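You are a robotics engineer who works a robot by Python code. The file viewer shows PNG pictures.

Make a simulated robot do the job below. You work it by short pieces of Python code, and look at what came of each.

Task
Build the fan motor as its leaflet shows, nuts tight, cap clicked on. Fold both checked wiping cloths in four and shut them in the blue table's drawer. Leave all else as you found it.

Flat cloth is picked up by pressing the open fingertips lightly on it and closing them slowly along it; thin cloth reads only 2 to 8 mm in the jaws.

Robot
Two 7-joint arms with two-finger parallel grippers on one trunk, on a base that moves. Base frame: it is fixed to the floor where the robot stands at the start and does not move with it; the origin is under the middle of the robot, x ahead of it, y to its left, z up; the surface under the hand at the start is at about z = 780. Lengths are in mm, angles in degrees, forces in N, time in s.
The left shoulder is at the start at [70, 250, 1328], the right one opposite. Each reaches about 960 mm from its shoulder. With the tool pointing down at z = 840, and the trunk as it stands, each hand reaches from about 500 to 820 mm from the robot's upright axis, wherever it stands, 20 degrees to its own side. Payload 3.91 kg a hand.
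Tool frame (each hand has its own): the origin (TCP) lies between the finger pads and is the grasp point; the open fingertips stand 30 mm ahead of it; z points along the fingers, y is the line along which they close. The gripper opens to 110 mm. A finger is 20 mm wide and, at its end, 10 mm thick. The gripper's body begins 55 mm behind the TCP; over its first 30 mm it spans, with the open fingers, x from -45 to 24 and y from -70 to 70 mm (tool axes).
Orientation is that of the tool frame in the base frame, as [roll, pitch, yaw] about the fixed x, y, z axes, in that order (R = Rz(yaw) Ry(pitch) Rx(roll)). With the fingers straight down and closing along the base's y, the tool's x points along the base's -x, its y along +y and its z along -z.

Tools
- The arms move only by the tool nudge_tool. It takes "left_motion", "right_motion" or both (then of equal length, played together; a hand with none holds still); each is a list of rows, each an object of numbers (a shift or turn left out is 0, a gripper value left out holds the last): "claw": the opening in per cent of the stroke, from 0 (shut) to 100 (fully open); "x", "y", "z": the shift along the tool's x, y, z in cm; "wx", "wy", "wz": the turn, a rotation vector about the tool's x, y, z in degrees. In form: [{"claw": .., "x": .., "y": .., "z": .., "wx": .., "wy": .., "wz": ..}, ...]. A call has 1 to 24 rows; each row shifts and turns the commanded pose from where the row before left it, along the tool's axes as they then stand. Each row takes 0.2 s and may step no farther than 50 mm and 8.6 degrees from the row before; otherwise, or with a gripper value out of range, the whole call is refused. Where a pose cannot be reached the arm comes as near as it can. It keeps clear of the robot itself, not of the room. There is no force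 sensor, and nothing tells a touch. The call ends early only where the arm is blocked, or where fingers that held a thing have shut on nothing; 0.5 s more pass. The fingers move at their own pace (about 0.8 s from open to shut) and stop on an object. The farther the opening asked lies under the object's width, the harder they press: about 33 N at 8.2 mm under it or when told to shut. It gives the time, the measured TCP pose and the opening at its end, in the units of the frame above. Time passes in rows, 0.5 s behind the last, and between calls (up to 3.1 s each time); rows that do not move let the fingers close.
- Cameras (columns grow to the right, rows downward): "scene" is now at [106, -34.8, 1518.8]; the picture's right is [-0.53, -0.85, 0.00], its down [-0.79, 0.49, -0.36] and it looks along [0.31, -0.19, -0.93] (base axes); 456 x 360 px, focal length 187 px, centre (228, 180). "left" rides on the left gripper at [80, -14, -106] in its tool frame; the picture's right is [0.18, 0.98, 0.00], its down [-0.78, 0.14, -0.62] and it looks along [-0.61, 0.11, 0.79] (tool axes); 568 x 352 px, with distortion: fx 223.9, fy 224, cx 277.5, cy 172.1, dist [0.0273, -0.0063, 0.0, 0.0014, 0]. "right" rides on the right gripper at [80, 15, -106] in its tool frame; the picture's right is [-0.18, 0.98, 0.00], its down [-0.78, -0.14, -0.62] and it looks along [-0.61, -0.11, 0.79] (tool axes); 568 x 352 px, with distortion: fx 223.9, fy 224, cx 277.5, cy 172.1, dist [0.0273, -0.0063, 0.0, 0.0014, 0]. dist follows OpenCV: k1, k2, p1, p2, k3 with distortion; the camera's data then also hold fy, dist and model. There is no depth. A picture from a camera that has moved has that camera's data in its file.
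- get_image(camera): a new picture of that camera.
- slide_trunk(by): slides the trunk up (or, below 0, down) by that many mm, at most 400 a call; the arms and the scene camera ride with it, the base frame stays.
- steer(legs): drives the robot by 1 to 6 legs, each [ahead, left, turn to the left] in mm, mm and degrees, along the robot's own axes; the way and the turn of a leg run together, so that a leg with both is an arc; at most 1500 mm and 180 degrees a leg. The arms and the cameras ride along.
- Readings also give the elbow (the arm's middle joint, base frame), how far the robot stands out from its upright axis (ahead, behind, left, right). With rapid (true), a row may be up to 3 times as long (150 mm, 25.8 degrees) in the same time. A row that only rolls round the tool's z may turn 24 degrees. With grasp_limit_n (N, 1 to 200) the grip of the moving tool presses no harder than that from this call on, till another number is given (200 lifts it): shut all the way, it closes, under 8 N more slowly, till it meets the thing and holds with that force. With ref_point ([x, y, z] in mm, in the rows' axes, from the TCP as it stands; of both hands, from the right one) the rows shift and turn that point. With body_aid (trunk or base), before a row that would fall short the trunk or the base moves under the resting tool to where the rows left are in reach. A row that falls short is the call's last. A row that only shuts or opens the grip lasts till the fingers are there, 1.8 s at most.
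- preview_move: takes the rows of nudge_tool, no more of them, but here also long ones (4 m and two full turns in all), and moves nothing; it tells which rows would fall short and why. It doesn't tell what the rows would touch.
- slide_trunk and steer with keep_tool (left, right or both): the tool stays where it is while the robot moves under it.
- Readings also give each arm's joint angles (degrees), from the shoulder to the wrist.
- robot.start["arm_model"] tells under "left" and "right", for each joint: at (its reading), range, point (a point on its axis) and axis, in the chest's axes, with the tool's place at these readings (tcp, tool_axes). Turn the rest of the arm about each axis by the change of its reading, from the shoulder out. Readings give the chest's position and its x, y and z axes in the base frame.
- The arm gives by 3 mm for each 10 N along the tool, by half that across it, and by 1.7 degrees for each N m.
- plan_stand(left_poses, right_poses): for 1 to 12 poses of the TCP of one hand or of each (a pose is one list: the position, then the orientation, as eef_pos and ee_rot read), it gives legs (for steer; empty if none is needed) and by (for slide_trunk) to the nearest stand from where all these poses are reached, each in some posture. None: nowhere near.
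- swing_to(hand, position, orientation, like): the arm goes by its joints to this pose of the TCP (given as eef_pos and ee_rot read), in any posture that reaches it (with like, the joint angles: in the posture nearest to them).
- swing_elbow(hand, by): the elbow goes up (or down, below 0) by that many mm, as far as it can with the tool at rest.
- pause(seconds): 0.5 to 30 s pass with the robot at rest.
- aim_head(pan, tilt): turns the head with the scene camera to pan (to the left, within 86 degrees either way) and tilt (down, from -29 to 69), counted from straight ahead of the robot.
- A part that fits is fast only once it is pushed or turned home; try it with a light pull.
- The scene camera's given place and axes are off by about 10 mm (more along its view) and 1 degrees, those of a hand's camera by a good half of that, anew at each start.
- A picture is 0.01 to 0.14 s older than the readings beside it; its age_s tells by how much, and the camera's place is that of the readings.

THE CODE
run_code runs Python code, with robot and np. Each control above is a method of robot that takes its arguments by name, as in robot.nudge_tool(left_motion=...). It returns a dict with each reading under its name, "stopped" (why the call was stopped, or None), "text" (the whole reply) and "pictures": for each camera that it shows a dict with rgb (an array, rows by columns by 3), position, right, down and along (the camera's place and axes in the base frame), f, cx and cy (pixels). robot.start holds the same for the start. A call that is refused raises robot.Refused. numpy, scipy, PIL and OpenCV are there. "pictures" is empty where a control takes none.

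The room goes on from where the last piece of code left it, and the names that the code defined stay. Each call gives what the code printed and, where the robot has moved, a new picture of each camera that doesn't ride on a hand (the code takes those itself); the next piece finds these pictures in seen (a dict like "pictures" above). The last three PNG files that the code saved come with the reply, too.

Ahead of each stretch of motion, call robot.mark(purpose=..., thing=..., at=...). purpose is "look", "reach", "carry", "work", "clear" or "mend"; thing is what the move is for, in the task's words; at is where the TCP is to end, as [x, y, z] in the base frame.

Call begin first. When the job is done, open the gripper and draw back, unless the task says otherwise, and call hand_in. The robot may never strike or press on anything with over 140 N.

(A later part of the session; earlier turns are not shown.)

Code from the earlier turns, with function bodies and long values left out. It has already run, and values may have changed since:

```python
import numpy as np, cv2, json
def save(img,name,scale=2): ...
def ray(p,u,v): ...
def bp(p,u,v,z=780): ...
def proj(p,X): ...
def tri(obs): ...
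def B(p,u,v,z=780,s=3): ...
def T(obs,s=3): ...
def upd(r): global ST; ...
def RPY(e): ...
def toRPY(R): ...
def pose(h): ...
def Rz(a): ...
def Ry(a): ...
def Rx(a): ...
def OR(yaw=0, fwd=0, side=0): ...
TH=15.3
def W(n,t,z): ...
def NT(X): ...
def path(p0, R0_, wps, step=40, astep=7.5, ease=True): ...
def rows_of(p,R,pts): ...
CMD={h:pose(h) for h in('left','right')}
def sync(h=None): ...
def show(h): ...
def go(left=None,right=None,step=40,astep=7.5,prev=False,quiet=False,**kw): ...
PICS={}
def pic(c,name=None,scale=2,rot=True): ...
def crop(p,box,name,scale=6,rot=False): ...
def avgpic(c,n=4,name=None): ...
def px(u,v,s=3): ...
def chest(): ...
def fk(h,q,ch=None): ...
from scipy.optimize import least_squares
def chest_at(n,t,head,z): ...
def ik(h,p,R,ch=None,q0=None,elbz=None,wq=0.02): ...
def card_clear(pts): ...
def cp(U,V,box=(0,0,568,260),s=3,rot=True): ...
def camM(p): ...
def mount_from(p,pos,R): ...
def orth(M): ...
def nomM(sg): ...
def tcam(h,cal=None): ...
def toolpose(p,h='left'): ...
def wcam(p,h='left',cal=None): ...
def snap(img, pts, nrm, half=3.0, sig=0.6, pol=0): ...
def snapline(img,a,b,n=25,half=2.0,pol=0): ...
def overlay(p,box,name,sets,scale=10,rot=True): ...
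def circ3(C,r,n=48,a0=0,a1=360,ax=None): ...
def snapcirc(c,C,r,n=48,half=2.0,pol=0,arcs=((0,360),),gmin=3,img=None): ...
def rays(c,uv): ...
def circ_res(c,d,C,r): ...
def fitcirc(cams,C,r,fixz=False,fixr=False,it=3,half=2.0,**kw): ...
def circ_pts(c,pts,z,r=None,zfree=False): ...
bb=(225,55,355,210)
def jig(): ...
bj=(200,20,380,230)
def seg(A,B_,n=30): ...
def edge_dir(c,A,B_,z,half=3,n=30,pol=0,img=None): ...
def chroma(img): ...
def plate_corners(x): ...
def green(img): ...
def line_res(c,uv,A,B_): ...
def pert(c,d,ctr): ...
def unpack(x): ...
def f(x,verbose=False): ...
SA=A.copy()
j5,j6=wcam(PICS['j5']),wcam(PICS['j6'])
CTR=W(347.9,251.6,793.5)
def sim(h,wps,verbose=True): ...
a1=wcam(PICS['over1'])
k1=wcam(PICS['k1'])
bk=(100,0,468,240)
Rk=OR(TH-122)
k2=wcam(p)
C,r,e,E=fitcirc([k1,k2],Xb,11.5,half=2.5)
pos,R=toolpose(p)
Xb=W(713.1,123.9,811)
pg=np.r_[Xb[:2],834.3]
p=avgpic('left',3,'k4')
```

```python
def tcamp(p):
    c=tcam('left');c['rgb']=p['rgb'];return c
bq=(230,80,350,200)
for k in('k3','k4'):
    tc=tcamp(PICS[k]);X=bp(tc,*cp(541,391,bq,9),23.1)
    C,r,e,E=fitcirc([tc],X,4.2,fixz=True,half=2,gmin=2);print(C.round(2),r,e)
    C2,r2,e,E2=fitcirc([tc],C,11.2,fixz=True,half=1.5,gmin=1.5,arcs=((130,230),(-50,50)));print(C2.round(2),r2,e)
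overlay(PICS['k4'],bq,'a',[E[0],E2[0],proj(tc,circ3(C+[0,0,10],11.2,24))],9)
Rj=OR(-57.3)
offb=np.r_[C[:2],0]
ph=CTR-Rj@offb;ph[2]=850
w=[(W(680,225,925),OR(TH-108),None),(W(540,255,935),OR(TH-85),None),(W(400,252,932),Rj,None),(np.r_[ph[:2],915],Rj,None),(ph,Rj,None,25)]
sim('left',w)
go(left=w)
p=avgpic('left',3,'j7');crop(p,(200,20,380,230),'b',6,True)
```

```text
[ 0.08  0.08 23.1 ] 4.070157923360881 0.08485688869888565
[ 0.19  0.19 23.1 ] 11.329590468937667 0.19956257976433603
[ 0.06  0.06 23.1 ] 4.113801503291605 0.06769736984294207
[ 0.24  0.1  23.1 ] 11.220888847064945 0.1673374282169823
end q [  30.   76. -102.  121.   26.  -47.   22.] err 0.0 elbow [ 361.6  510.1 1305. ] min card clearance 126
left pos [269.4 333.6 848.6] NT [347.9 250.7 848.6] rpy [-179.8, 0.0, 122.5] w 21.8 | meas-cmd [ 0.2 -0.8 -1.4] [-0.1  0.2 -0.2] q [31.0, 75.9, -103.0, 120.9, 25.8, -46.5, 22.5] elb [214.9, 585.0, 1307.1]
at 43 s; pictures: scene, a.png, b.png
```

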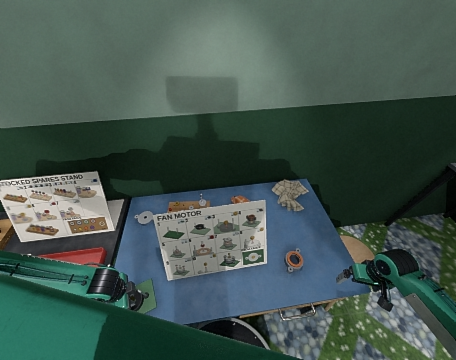

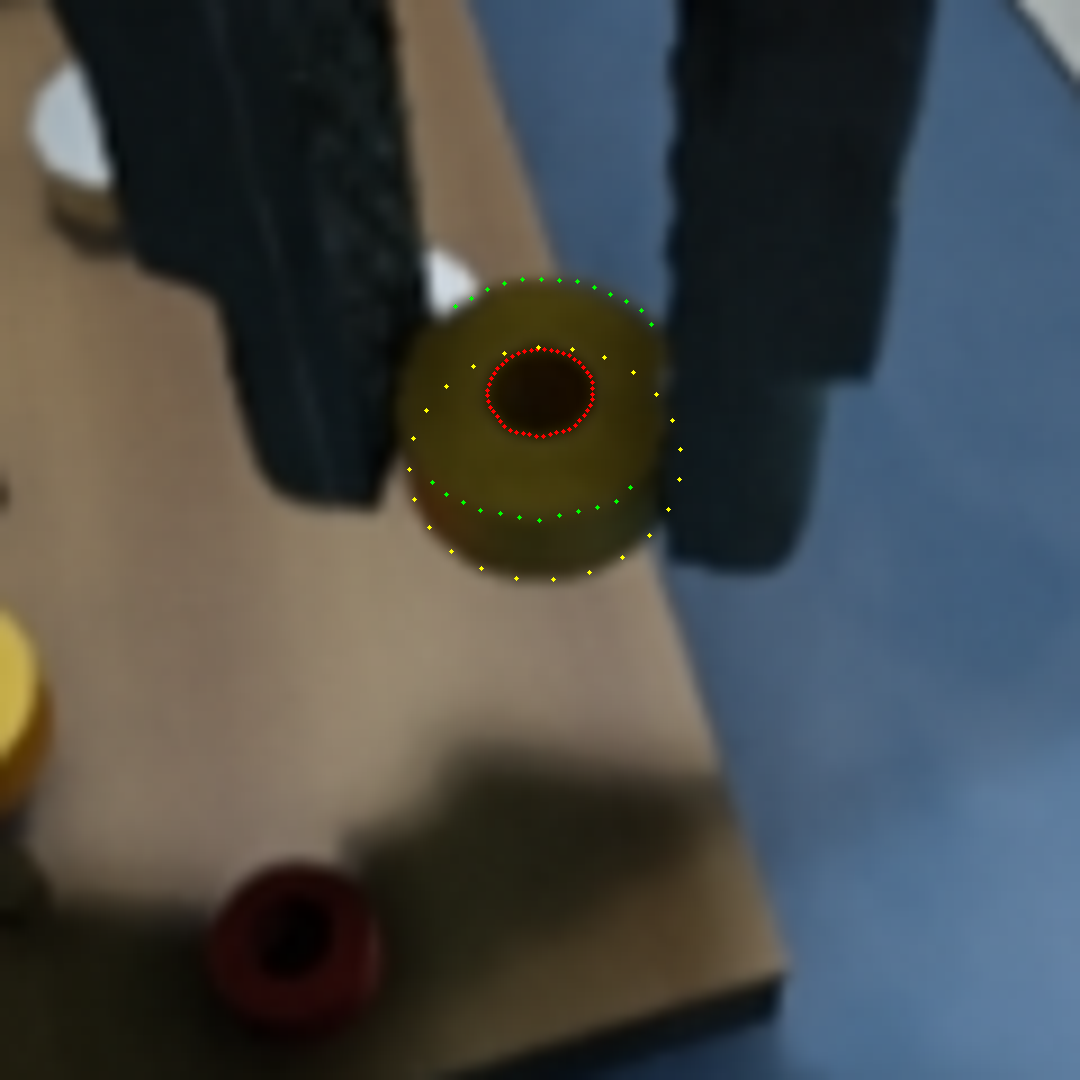

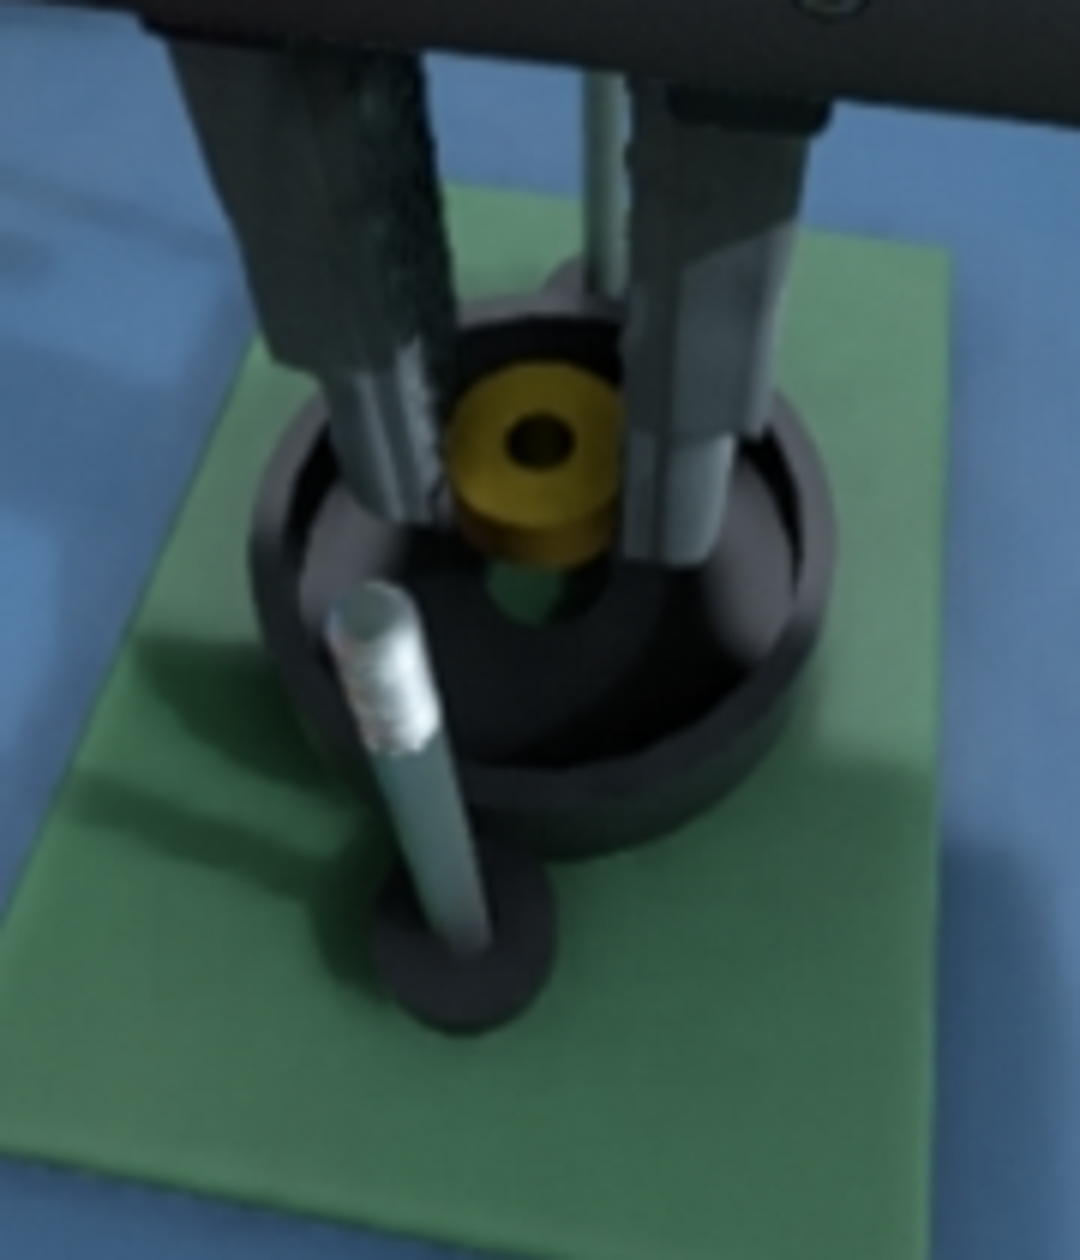

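```python
j7=wcam(PICS['j7'])
C,r,e,E=fitcirc([j7],W(347.8,251.4,808.9),37.1,fixz=True,half=2,arcs=((-170,-110),(10,70)));print('rim',NT(C),r,e)
print(NT(bp(j7,*cp(362,612,bj,6),874.8)),NT(SA))
def corr(h,target,gain=1.0):
    # command that makes the measured xy land on target
    return np.r_[(target-(pose(h)[0]-CMD[h][0])*gain)[:2]]
xy=corr('left',ph,.6)
go(left=[(np.r_[xy,839],Rj,None,6),(np.r_[xy,826],Rj,None,2.6)])
p=avgpic('left',3,'j8');crop(p,(200,20,380,230),'b',6,True)
```

```text
rim [347.5 251.3 808.9] 37.18735337363965 0.17752286620315083
[334.2 296.1 874.8] [334.  296.2 874.8]
left pos [269.1 333.8 832.4] NT [347.6 251.  832.4] rpy [179.7, -0.1, 123.0] w 22.0 | meas-cmd [ 0.1 -1.1  6.4] [ 0.2 -0.2  0.3] q [29.7, 74.0, -102.7, 118.3, 24.5, -45.7, 23.9] elb [219.0, 581.1, 1295.0]
at 45 s; pictures: scene, b.png
```

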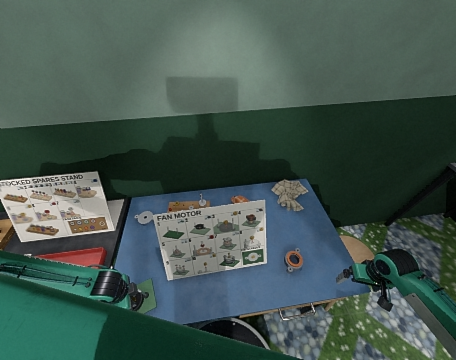

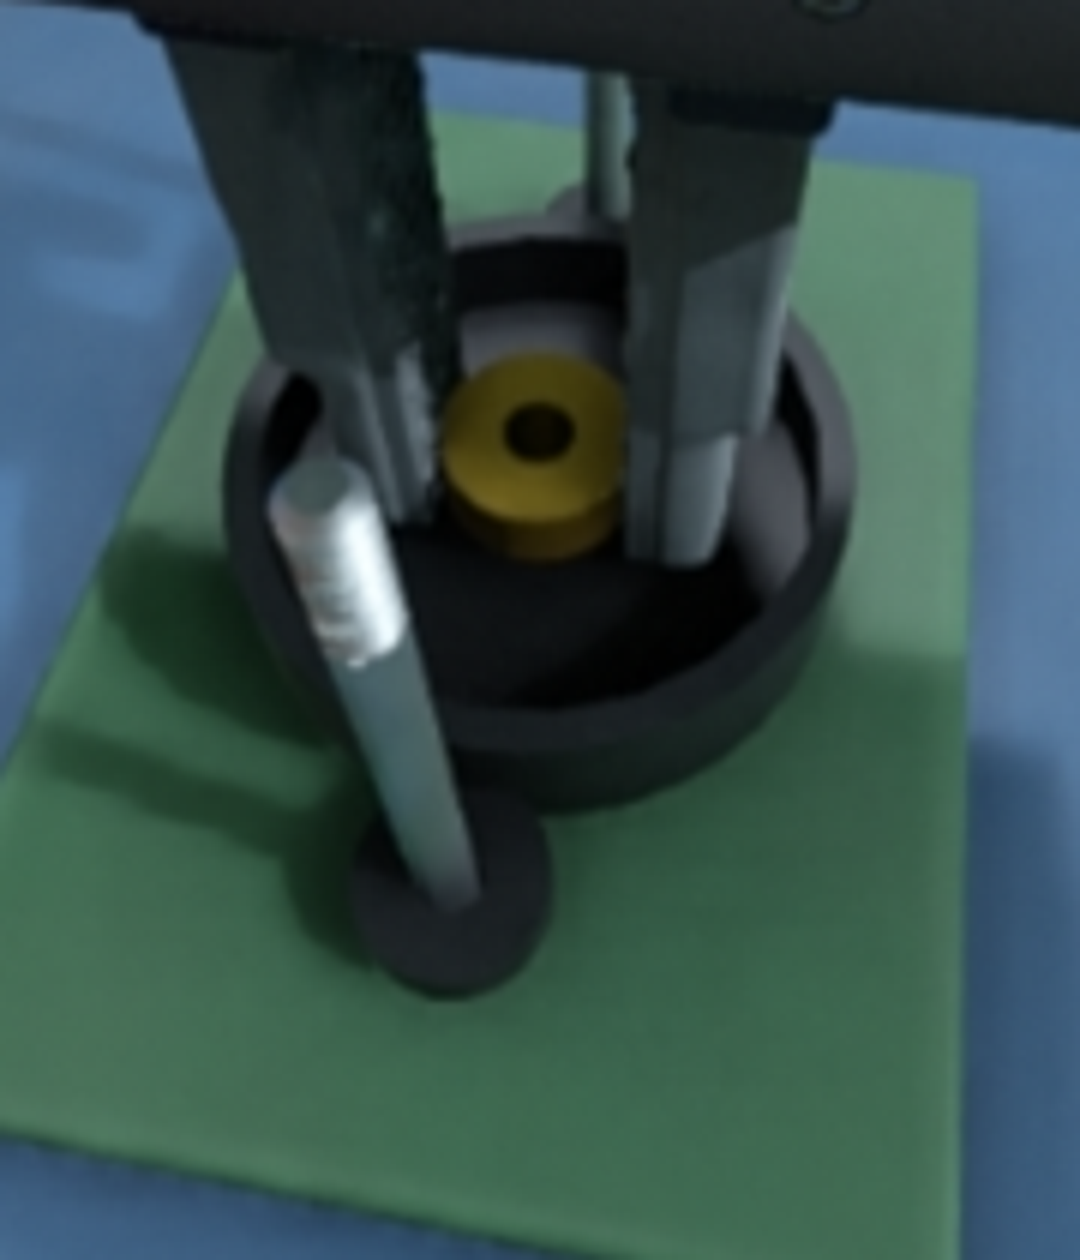

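```python
Cr=W(347.7,251.3,808.9)
C,r,e,E=fitcirc([j5,j6],Cr,32.5,half=2,arcs=((-120,0),),fixz=True,pol=1);print('inner rim',NT(C),r,e)
for c,uv in((j5,(560,440)),(j6,(570,612)),(wcam(PICS['j4']),(550,283))):
    d=ray(c,*cp(*uv,bj,6));ts=np.linspace(100,330,4000);X=c['position']+ts[:,None]*d
    rr=np.linalg.norm((X-Cr)[:,:2],axis=1);i=np.where((rr[:-1]<32.5)&(rr[1:]>=32.5))[0];print(NT(X[i[0]]))
tc=tcamp(PICS['j8'])
for k,uv in(('j7',(540,440)),('j8',(539,432))):
    tc=tcamp(PICS[k]);X=bp(tc,*cp(*uv,bj,6),23.1)
    C,r,e,E=fitcirc([tc],X,4.2,fixz=True,half=2,gmin=2);print(C.round(2),r,e)
    C2,r2,e,E2=fitcirc([tc],C,11.2,fixz=True,half=1.5,gmin=1.5,arcs=((130,230),(-50,50)));print(C2.round(2),r2,e)
j8=wcam(PICS['j8'])
C,r,e,E=fitcirc([j8],Cr,37.1,fixz=True,half=2,arcs=((-170,-110),(10,70)));print('rim',NT(C),r,e)
X=bp(j8,*cp(539,432,bj,6),810);print(NT(X),NT(bp(j8,*cp(539,432,bj,6),812)))
# hole in the in-hand picture of the bell
tc=tcamp(PICS['j1']);pos,R=toolpose(PICS['j4'])
for z in(28,30,32,37):
    print(z,[bp(tc,*cp(*q,bb,8),z).round(1)[:2] for q in[(520,442),(512,580),(426,517),(610,508)]])
im=PICS['j8']['rgb'].astype(float);crop(dict(rgb=(255*(im/255)**.5).astype(np.uint8)),(255,110,325,185),'a',14,True)
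im=PICS['j4']['rgb'].astype(float);crop(dict(rgb=(255*(im/255)**.5).astype(np.uint8)),(255,110,325,185),'b',14,True)
```

```text
inner rim [347.7 251.6 808.9] 32.70197837486394 0.124489278488893
[361.9 222.1 796.1]
[362.2 222.2 796.4]
[361.8 222.  795.2]
[ 0.14  0.08 23.1 ] 4.058312538874557 0.07771008071703421
[ 0.05  0.14 23.1 ] 11.475772145474966 0.14594468823153905
[-1.17  0.51 23.1 ] 4.240634607292117 0.09843162248611992
[-1.04  0.42 23.1 ] 11.900695703803516 0.15739311839162126
rim [347.7 251.4 808.9] 37.17568187864004 0.2949156917905541
[348.3 250.7 810. ] [347.6 251.8 812. ]
28 [array([-1.6,  0.6]), array([12.4, -1.6]), array([7.6, 7.2]), array([ 3.8, -8.7])]
30 [array([-2.8,  1. ]), array([11.4, -1.3]), array([6.5, 7.6]), array([ 2.7, -8.5])]
32 [array([-4.1,  1.3]), array([10.3, -1. ]), array([5.3, 8.1]), array([ 1.5, -8.3])]
37 [array([-7.3,  2.2]), array([ 7.7, -0.2]), array([2.5, 9.2]), array([-1.5, -7.8])]
at 45 s; pictures: a.png, b.png
```

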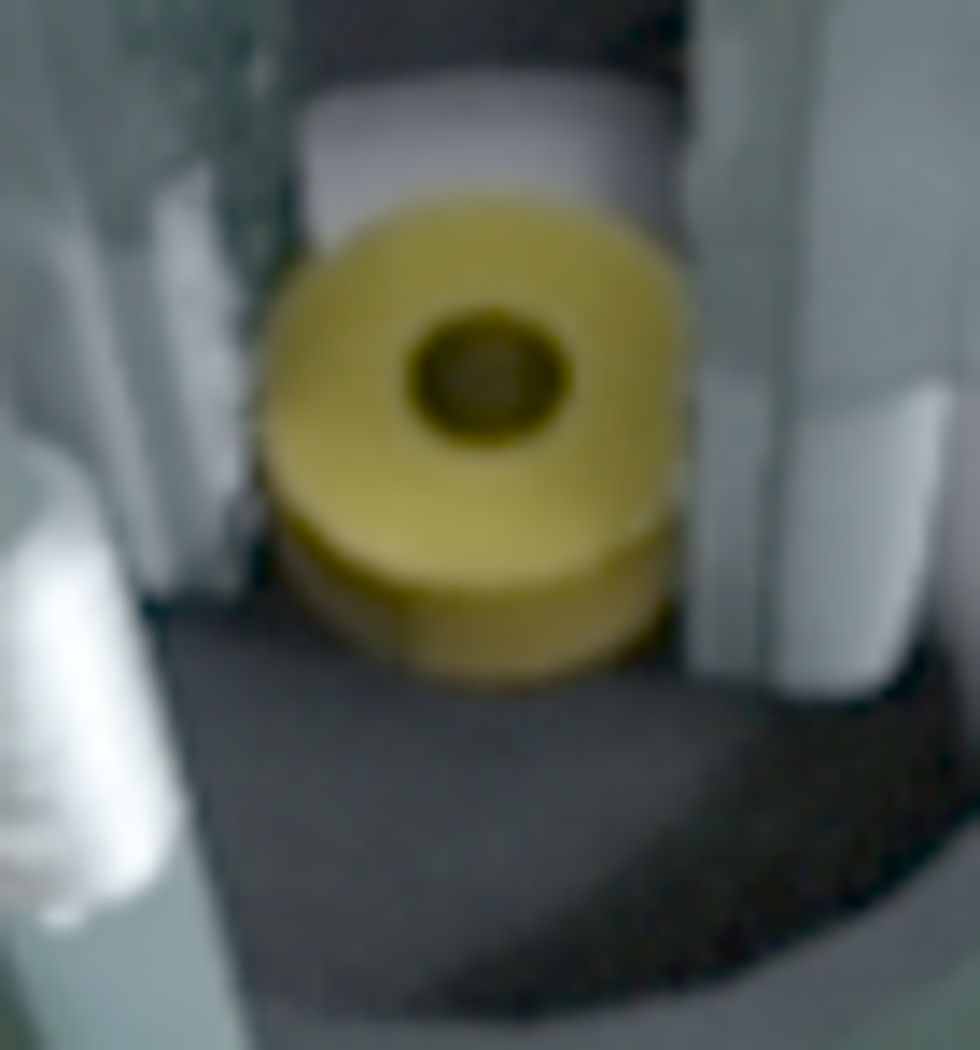

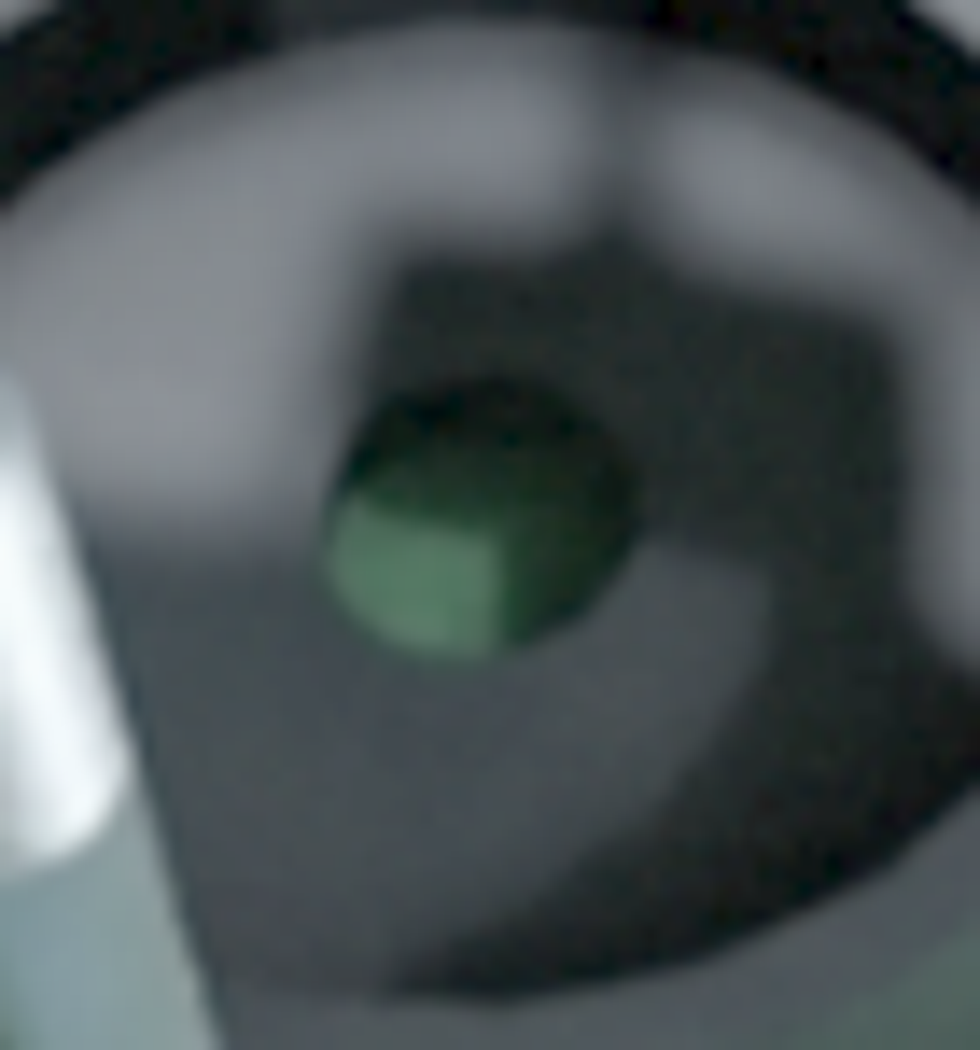

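```python
go(left=[(np.r_[xy,819],Rj,0,1.8)])
p=avgpic('left',3,'j9')
def gam(p,g=.55): return dict(p,rgb=(255*(p['rgb'].astype(float)/255)**g).astype(np.uint8))
crop(gam(p),(255,110,325,185),'a',14,True)
tc=tcamp(p);X=bp(tc,*cp(539,432,bj,6),23.1)
C,r,e,E=fitcirc([tc],X,4.2,fixz=True,half=3,gmin=2);print(C.round(2),r,e)
```

```text
left pos [269.6 333.5 828.7] NT [348.  250.5 828.7] rpy [179.8, 0.1, 123.0] w 22.0 | meas-cmd [ 0.6 -1.4  9.7] [ 0.  -0.2  0.3] q [29.4, 73.6, -102.6, 117.5, 24.4, -45.1, 23.9] elb [219.8, 579.9, 1292.0]
[-3.2   1.22 23.1 ] 4.391291115225345 0.1625662401630133
at 46 s; pictures: scene, a.png
```

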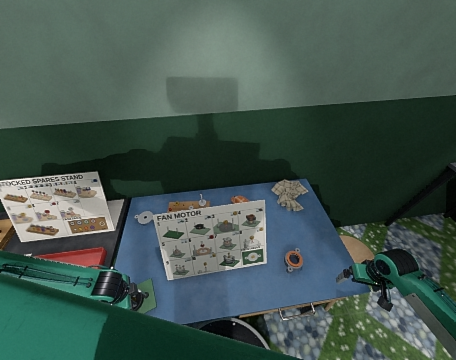

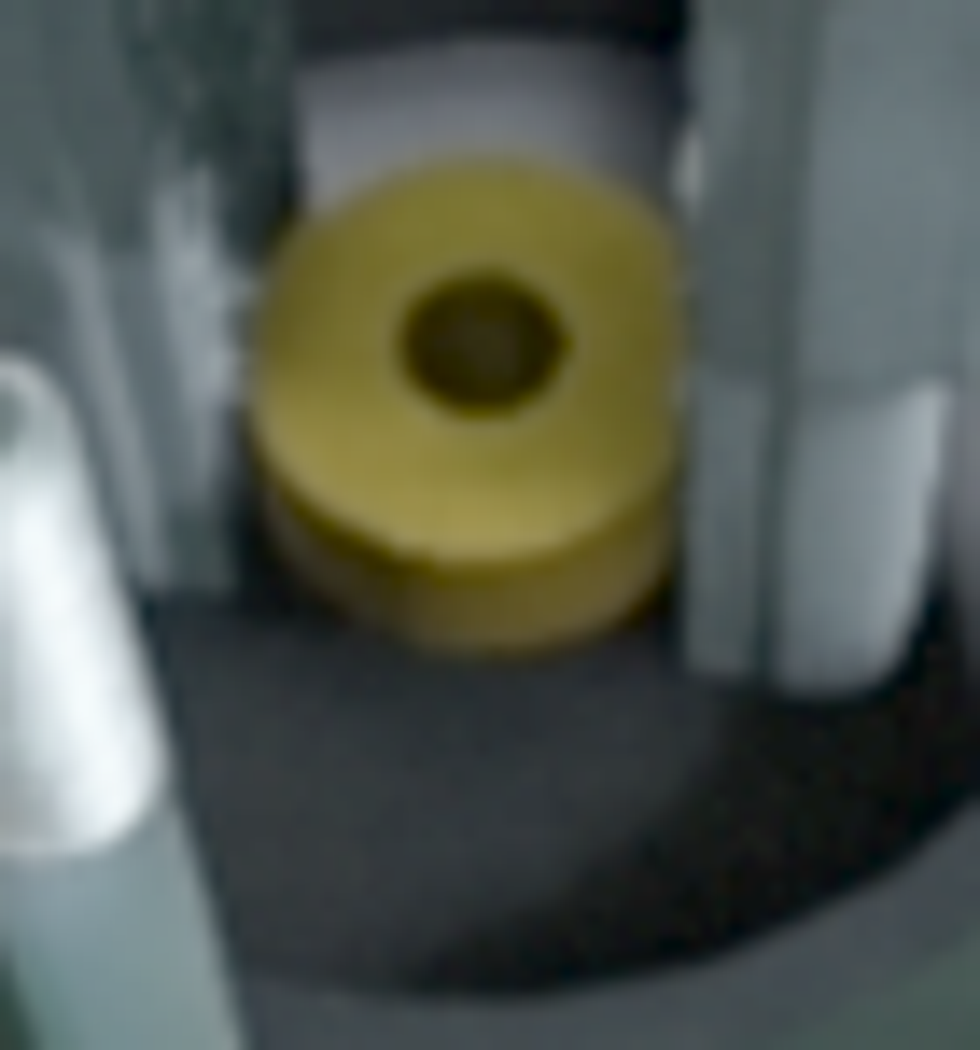

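```python
xy0=ph[:2]+np.array([0.1,0.3])
go(left=[(np.r_[xy,826],Rj,None,4),(np.r_[xy0,828.5],Rj,30),(np.r_[xy0,829.5],Rj,32),(np.r_[xy0,846],Rj,32,10)])
p=avgpic('left',4,'j10');j10=wcam(p)
crop(gam(p),(245,90,335,185),'a',12,True)
C,r,e,E=fitcirc([j10],Cr,37.1,fixz=True,half=2,arcs=((-170,-110),(10,70)));print('rim',NT(C),r,e)
for z in(805,811):
    C,r,e,E=fitcirc([j10],np.r_[Cr[:2],z],11.45,fixz=True,half=3,gmin=2);print(NT(C),r,e)
```

```text
left pos [269.2 333.8 845.3] NT [347.7 250.9 845.3] rpy [-180.0, 0.0, 122.5] w 33.0 | meas-cmd [-0.1 -0.9 -0.7] [-0.   0.  -0.2] q [29.9, 75.6, -102.2, 120.4, 25.1, -46.5, 22.8] elb [215.2, 584.0, 1304.1]
rim [347.5 251.6 808.9] 37.068426207546736 0.44133472867511786
[349.5 248.5 805. ] 12.205871806547695 0.2711533594782659
[347.5 251.6 811. ] 11.705485806895322 0.26787801734286726
at 48 s; pictures: scene, a.png
```

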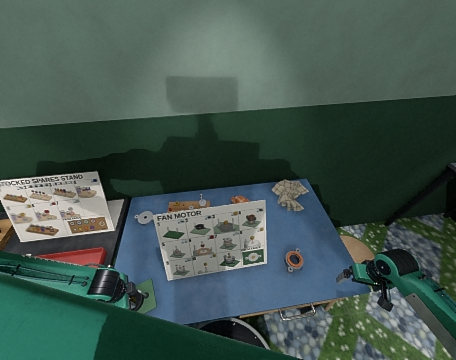

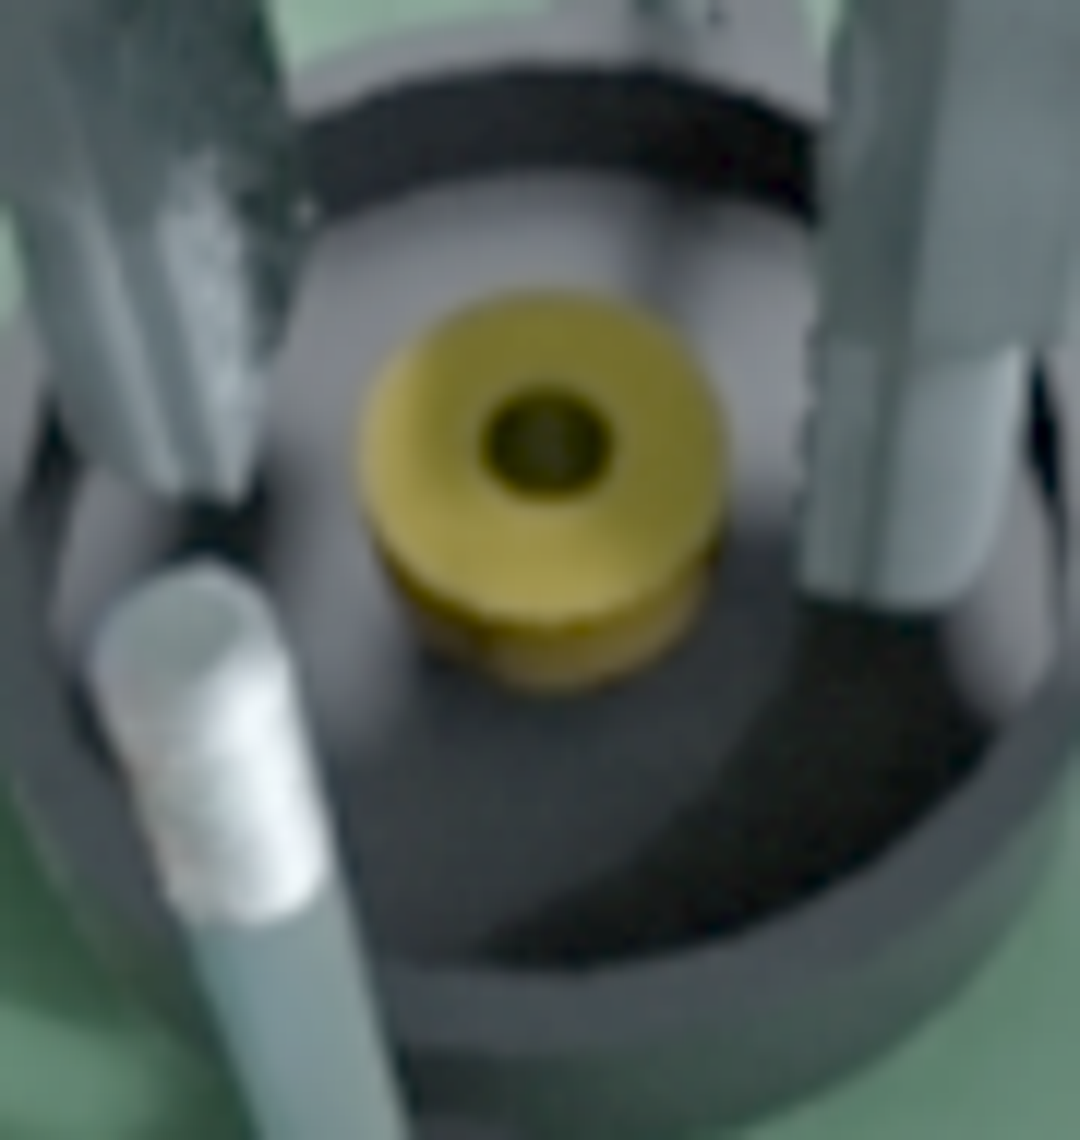

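```python
lf=PICS['leaf1']
crop(lf,(215,115,300,190),'a',14,True)
crop(lf,(145,35,225,120),'b',14,True)
crop(gam(PICS['rb5']),(60,180,190,240),'c',10,True)
```

```text
at 48 s; pictures: a.png, b.png, c.png
```

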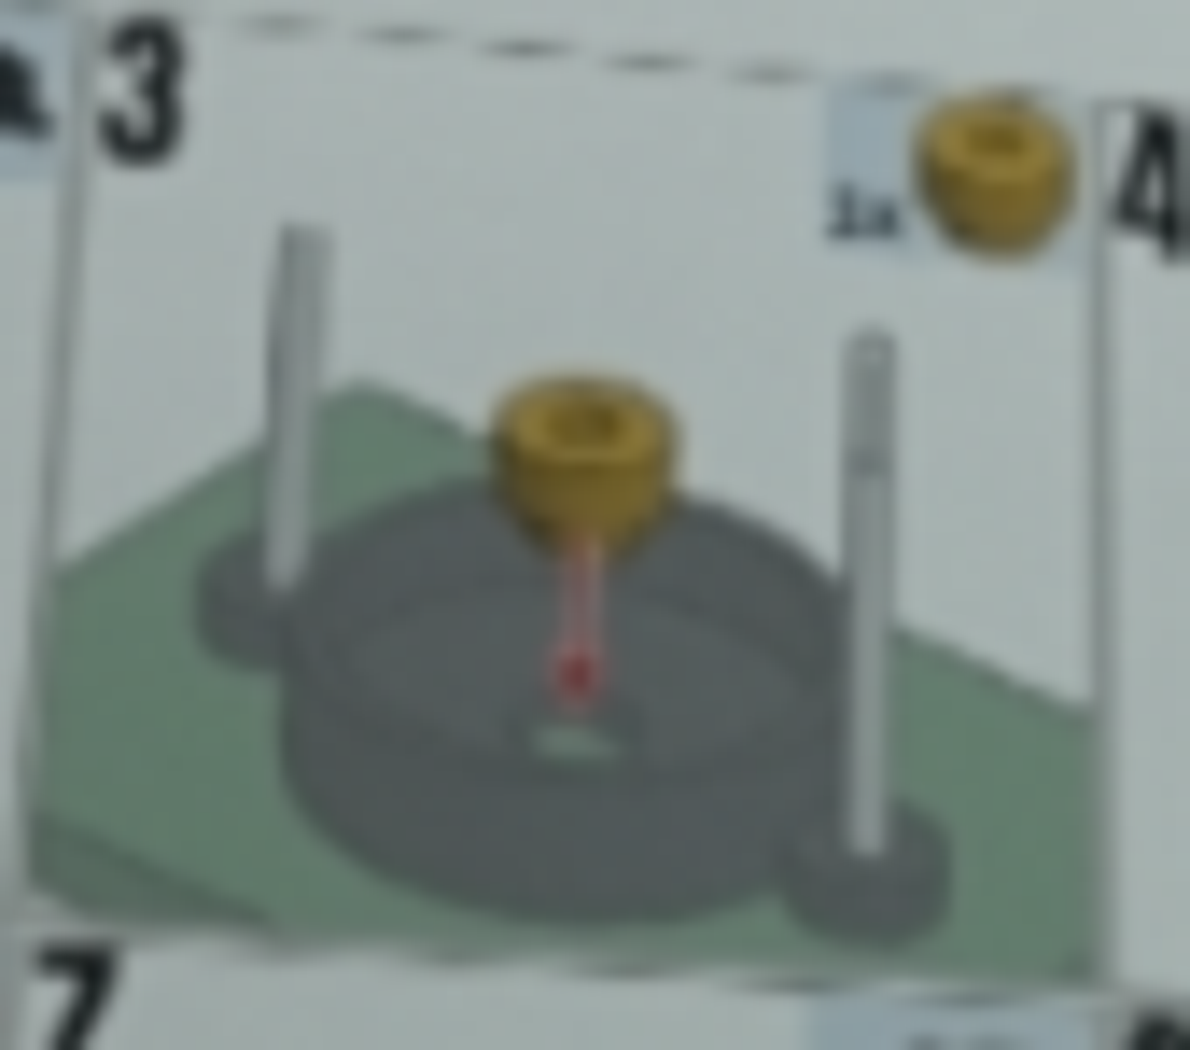

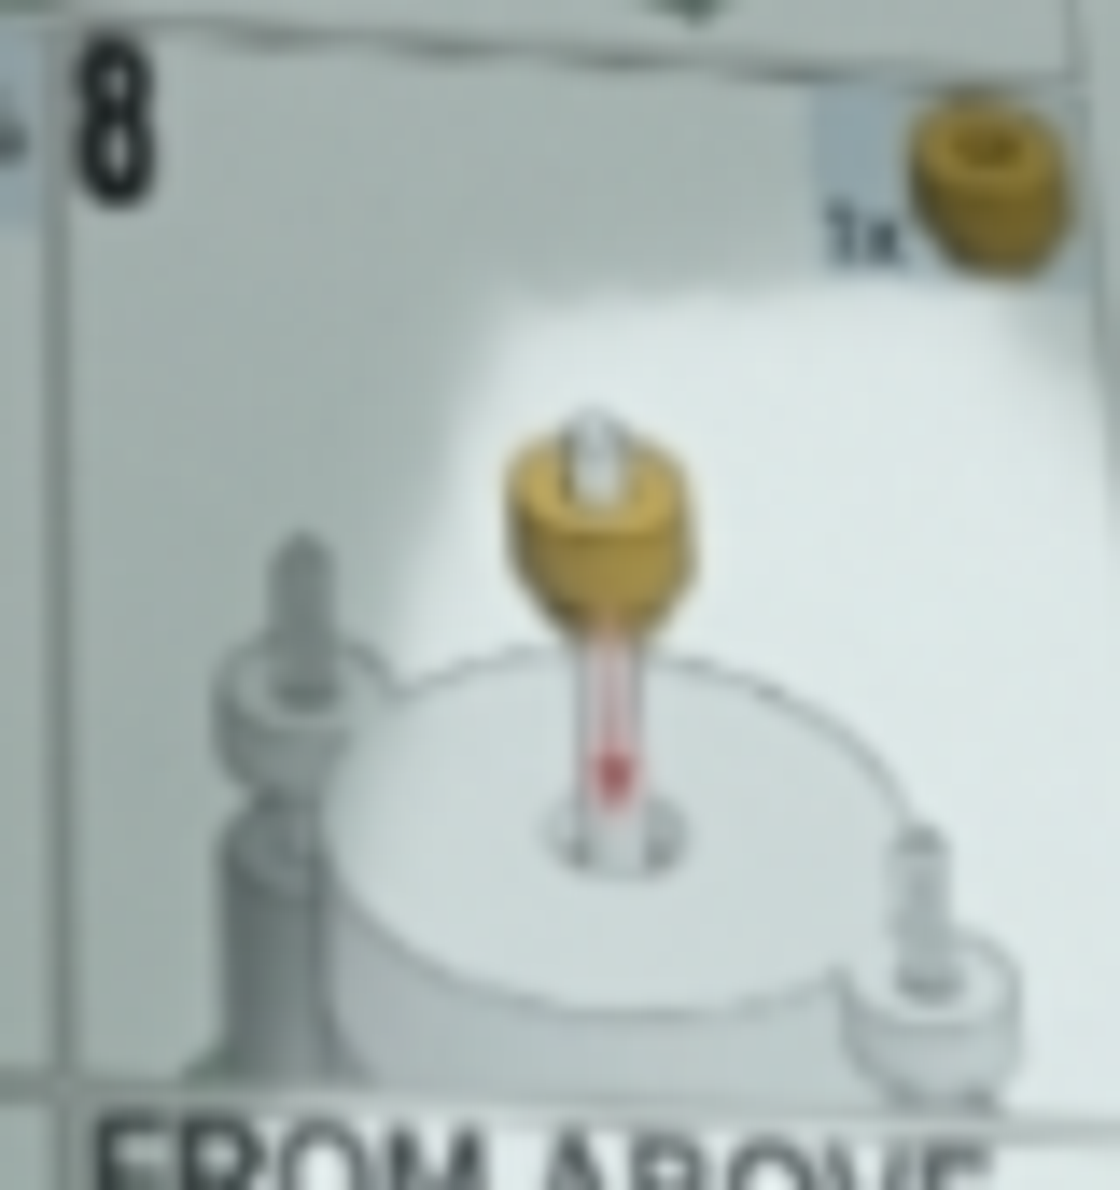

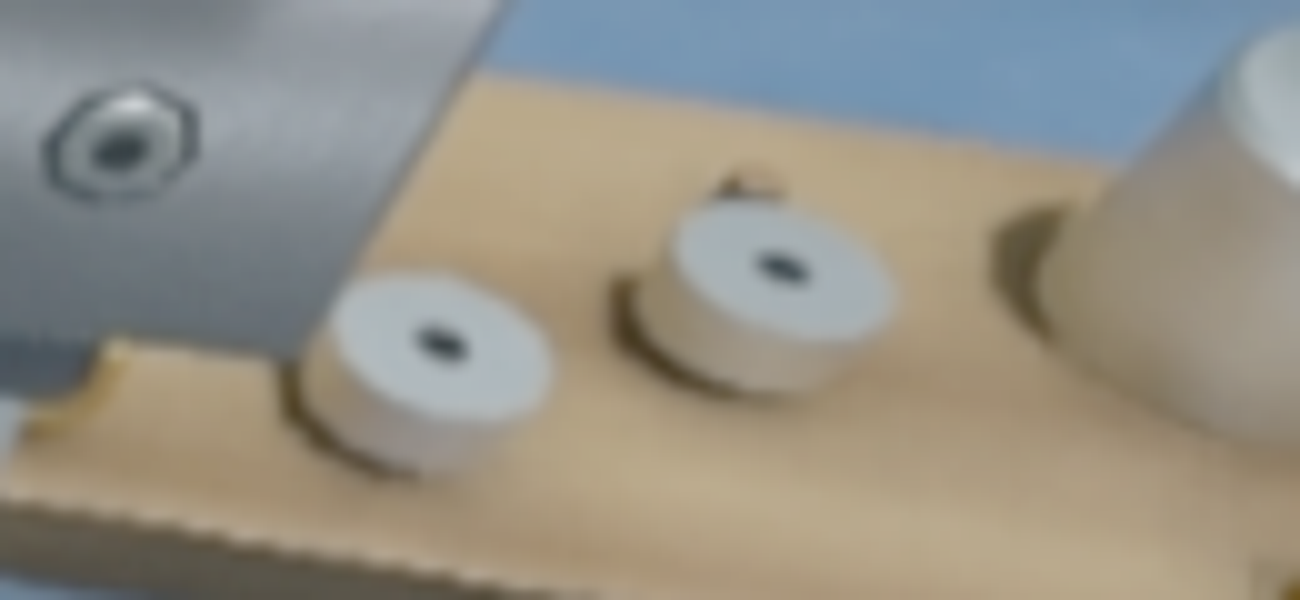

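```python
robot.mark(purpose='work',thing='first brass bush (press home)',at=list(np.r_[CTR[:2],836]))
go(left=[(np.r_[xy0,851],Rj,20),(np.r_[xy0,851],Rj,0),(np.r_[xy0,851],Rj,0),(np.r_[xy0,837],Rj,0,4)])
go(left=[(np.r_[xy0,827],Rj,0,2.5)])
p=avgpic('left',3,'j11');crop(gam(p),(245,90,335,185),'a',12,True)
```

```text
left pos [271.  333.1 844.1] NT [349.3 249.8 844.1] rpy [179.7, 0.2, 122.4] w 0.0 | meas-cmd [ 1.7 -1.6  7.1] [-0.  -0.4 -0.3] q [29.7, 75.3, -101.8, 120.0, 25.0, -46.2, 22.7] elb [214.9, 583.9, 1303.0]
left pos [270.9 333.  844. ] NT [349.2 249.7 844. ] rpy [179.5, 0.1, 122.5] w 0.0 | meas-cmd [ 1.6 -1.7 17. ] [ 0.2 -0.5 -0.2] q [29.6, 75.2, -101.7, 119.8, 25.1, -46.3, 22.6] elb [214.9, 584.1, 1302.0]
at 51 s; pictures: scene, a.png
```

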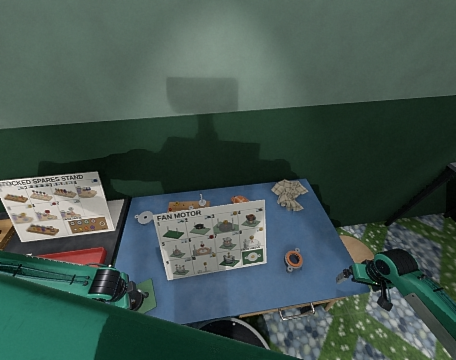

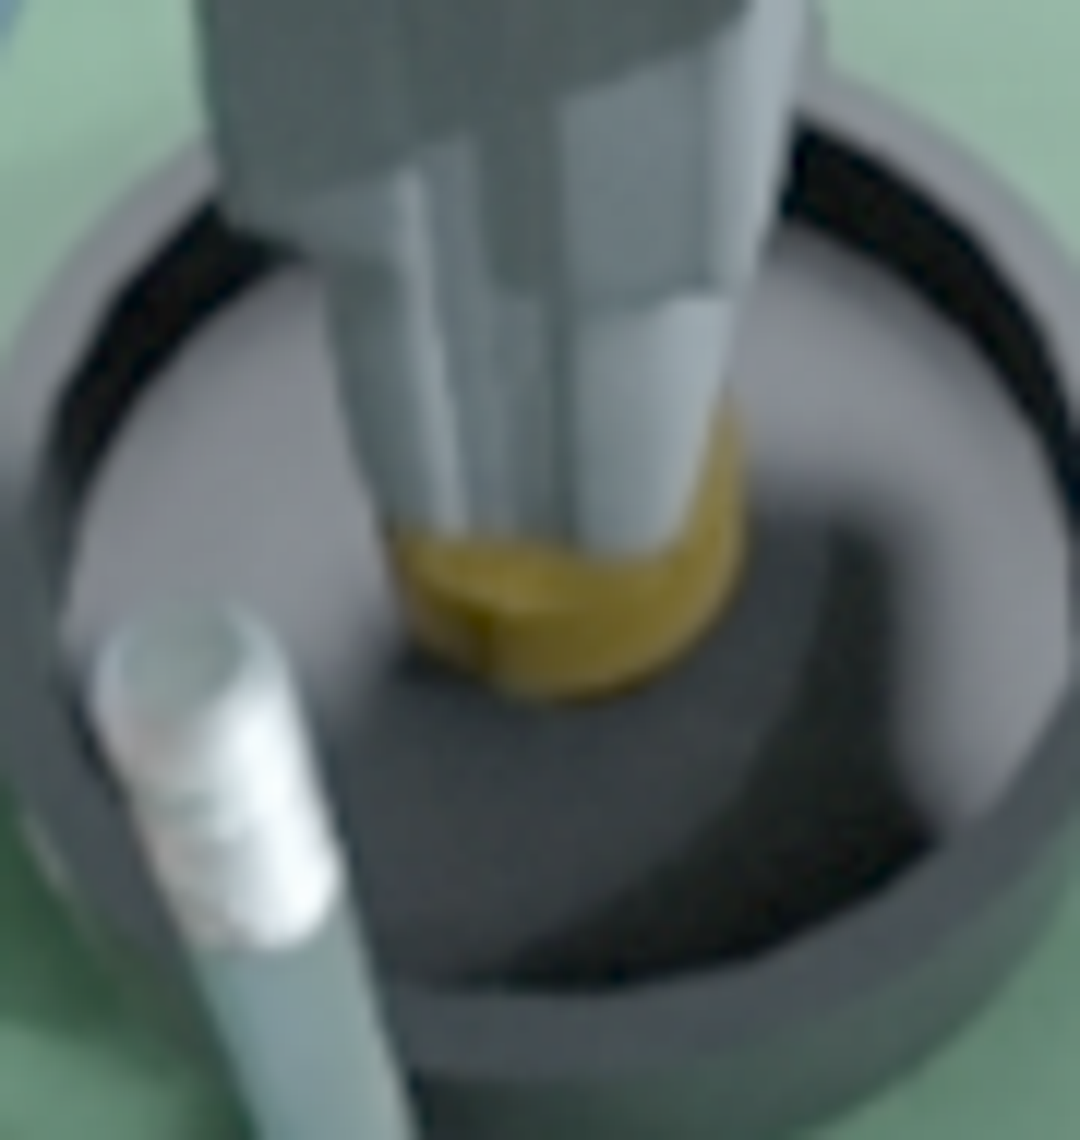

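```python
def tcirc_res(c,d,C,ax,r):
    t=((C-c['position'])@ax)/(d@ax);X=c['position']+t[:,None]*d
    return (np.linalg.norm(X-C,axis=1)-r)*224/np.abs(t)
def fit_tilt(c,sets,C0,rs,sgn=1,fixr=(True,False),verbose=True):
    D=[rays(c,e) for e in sets]
    def f(x):
        ax=np.array([np.tan(np.radians(x[3])),np.tan(np.radians(x[4])),1]);ax/=np.linalg.norm(ax)
        return np.concatenate([tcirc_res(c,d,x[:3],ax,rs[i] if fixr[i] else x[5+i]) for i,d in enumerate(D)]+[(x[5:]-rs)*1e-3,x[3:5]*1e-2])
    s=least_squares(f,np.r_[C0,0,0,rs],loss='soft_l1',f_scale=.2)
    return s.x.round(2),np.sqrt(np.mean(s.fun**2)).round(2)
def yel(img):
    f=img.astype(float);g=(f[...,0]+f[...,1])/2-f[...,2];return np.stack([g,g,g],-1)
for k,z in(('j7',23.1),('j8',21),('j9',18),('j10',34.3)):
    tc=tcamp(PICS[k]);C,r,e,E=fitcirc([tc],[0.1,0.1,z],4.2,fixz=True,half=3,gmin=2)
    C2,r2,e,E2=fitcirc([tc],C,11.5,fixz=True,half=1.5,gmin=2,n=90,arcs=((95,265),(-45,60)) if k=='j10' else((110,230),(-45,60)))
    print(k,fit_tilt(tc,[E2[0],E[0]],C,np.array([11.47,4.06])),fit_tilt(tc,[E2[0],E[0]],C,np.array([11.47,4.06]),fixr=(True,True)))
    if k in('j7','j10'): overlay(PICS[k],(265,115,315,175),'a' if k=='j7' else 'b',[E[0],E2[0]],18)
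```

```text
j7 (array([-0.5 ,  0.27, 24.03, -0.92, -0.29, 11.47,  4.07]), np.float64(0.15)) (array([-0.45,  0.26, 23.94, -0.86, -0.29, 11.47,  4.06]), np.float64(0.15))
j8 (array([ 1.79, -0.31, 18.65, -0.32,  0.31, 11.47,  4.08]), np.float64(0.15)) (array([ 1.97, -0.36, 18.36, -0.12,  0.33, 11.47,  4.06]), np.float64(0.15))
j9 (array([ 1.59, -0.09, 16.09, -1.78,  0.29, 11.47,  4.1 ]), np.float64(0.22)) (array([ 1.86, -0.17, 15.68, -1.49,  0.37, 11.47,  4.06]), np.float64(0.23))
j10 (array([ 0.86, -0.08, 33.47, -2.56,  3.05, 11.47,  4.09]), np.float64(0.18)) (array([ 1.01, -0.13, 33.22, -2.38,  3.13, 11.47,  4.06]), np.float64(0.18))
at 51 s; pictures: a.png, b.png
```

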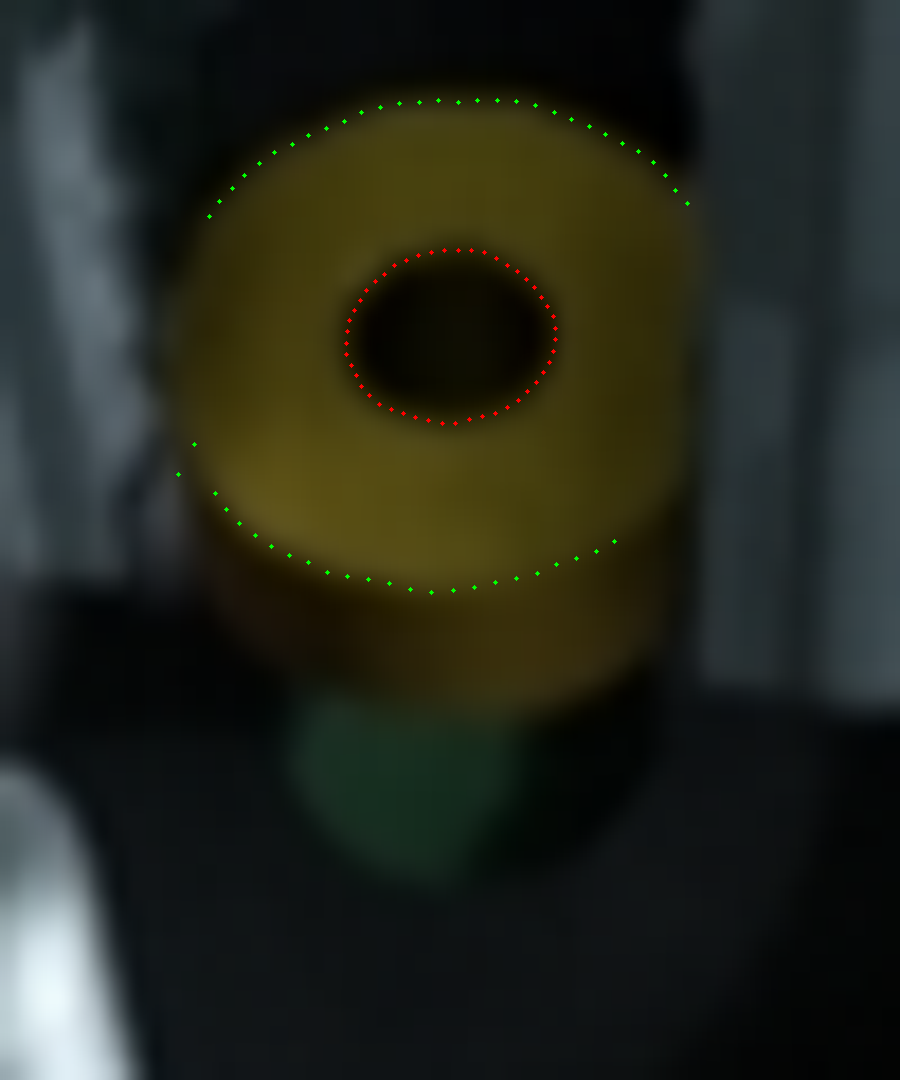

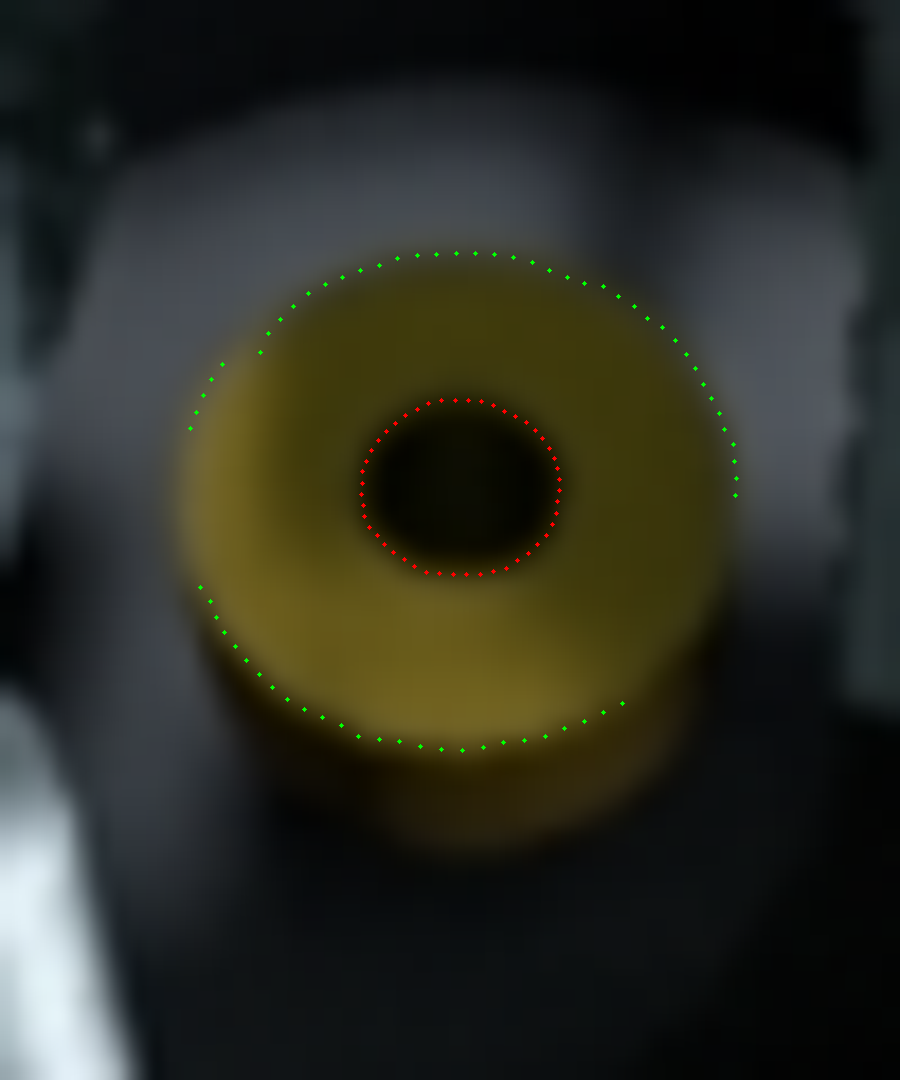

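```python
robot.mark(purpose='mend',thing='first brass bush (seat it)',at=list(np.r_[CTR[:2],837]))
def spiral(c,z,R,r0,r1,turns,n,claw=None,a0=0):
    out=[]
    for i in range(n):
        s=i/(n-1);a=np.radians(a0)+2*np.pi*turns*s;r=r0+(r1-r0)*s
        out.append((np.r_[c[0]+r*np.cos(a),c[1]+r*np.sin(a),z],R,claw))
    return out
cxy=xy0+np.array([0.8,-0.6])*0
go(left=[(np.r_[cxy,842],Rj,0,8)]+spiral(cxy,842,Rj,1.2,2.0,1.25,11,a0=-57)+[(np.r_[cxy,841],Rj,0)])
p=avgpic('left',3,'j12');crop(gam(p),(245,90,335,185),'a',12,True)
```

```text
left pos [271.1 333.  844.1] NT [349.4 249.7 844.1] rpy [179.9, 0.1, 122.5] w 0.0 | meas-cmd [ 1.8 -1.7  3.1] [-0.  -0.1 -0.2] q [29.4, 75.3, -101.4, 120.1, 25.4, -46.4, 22.4] elb [214.9, 584.1, 1302.0]
at 54 s; pictures: scene, a.png
```

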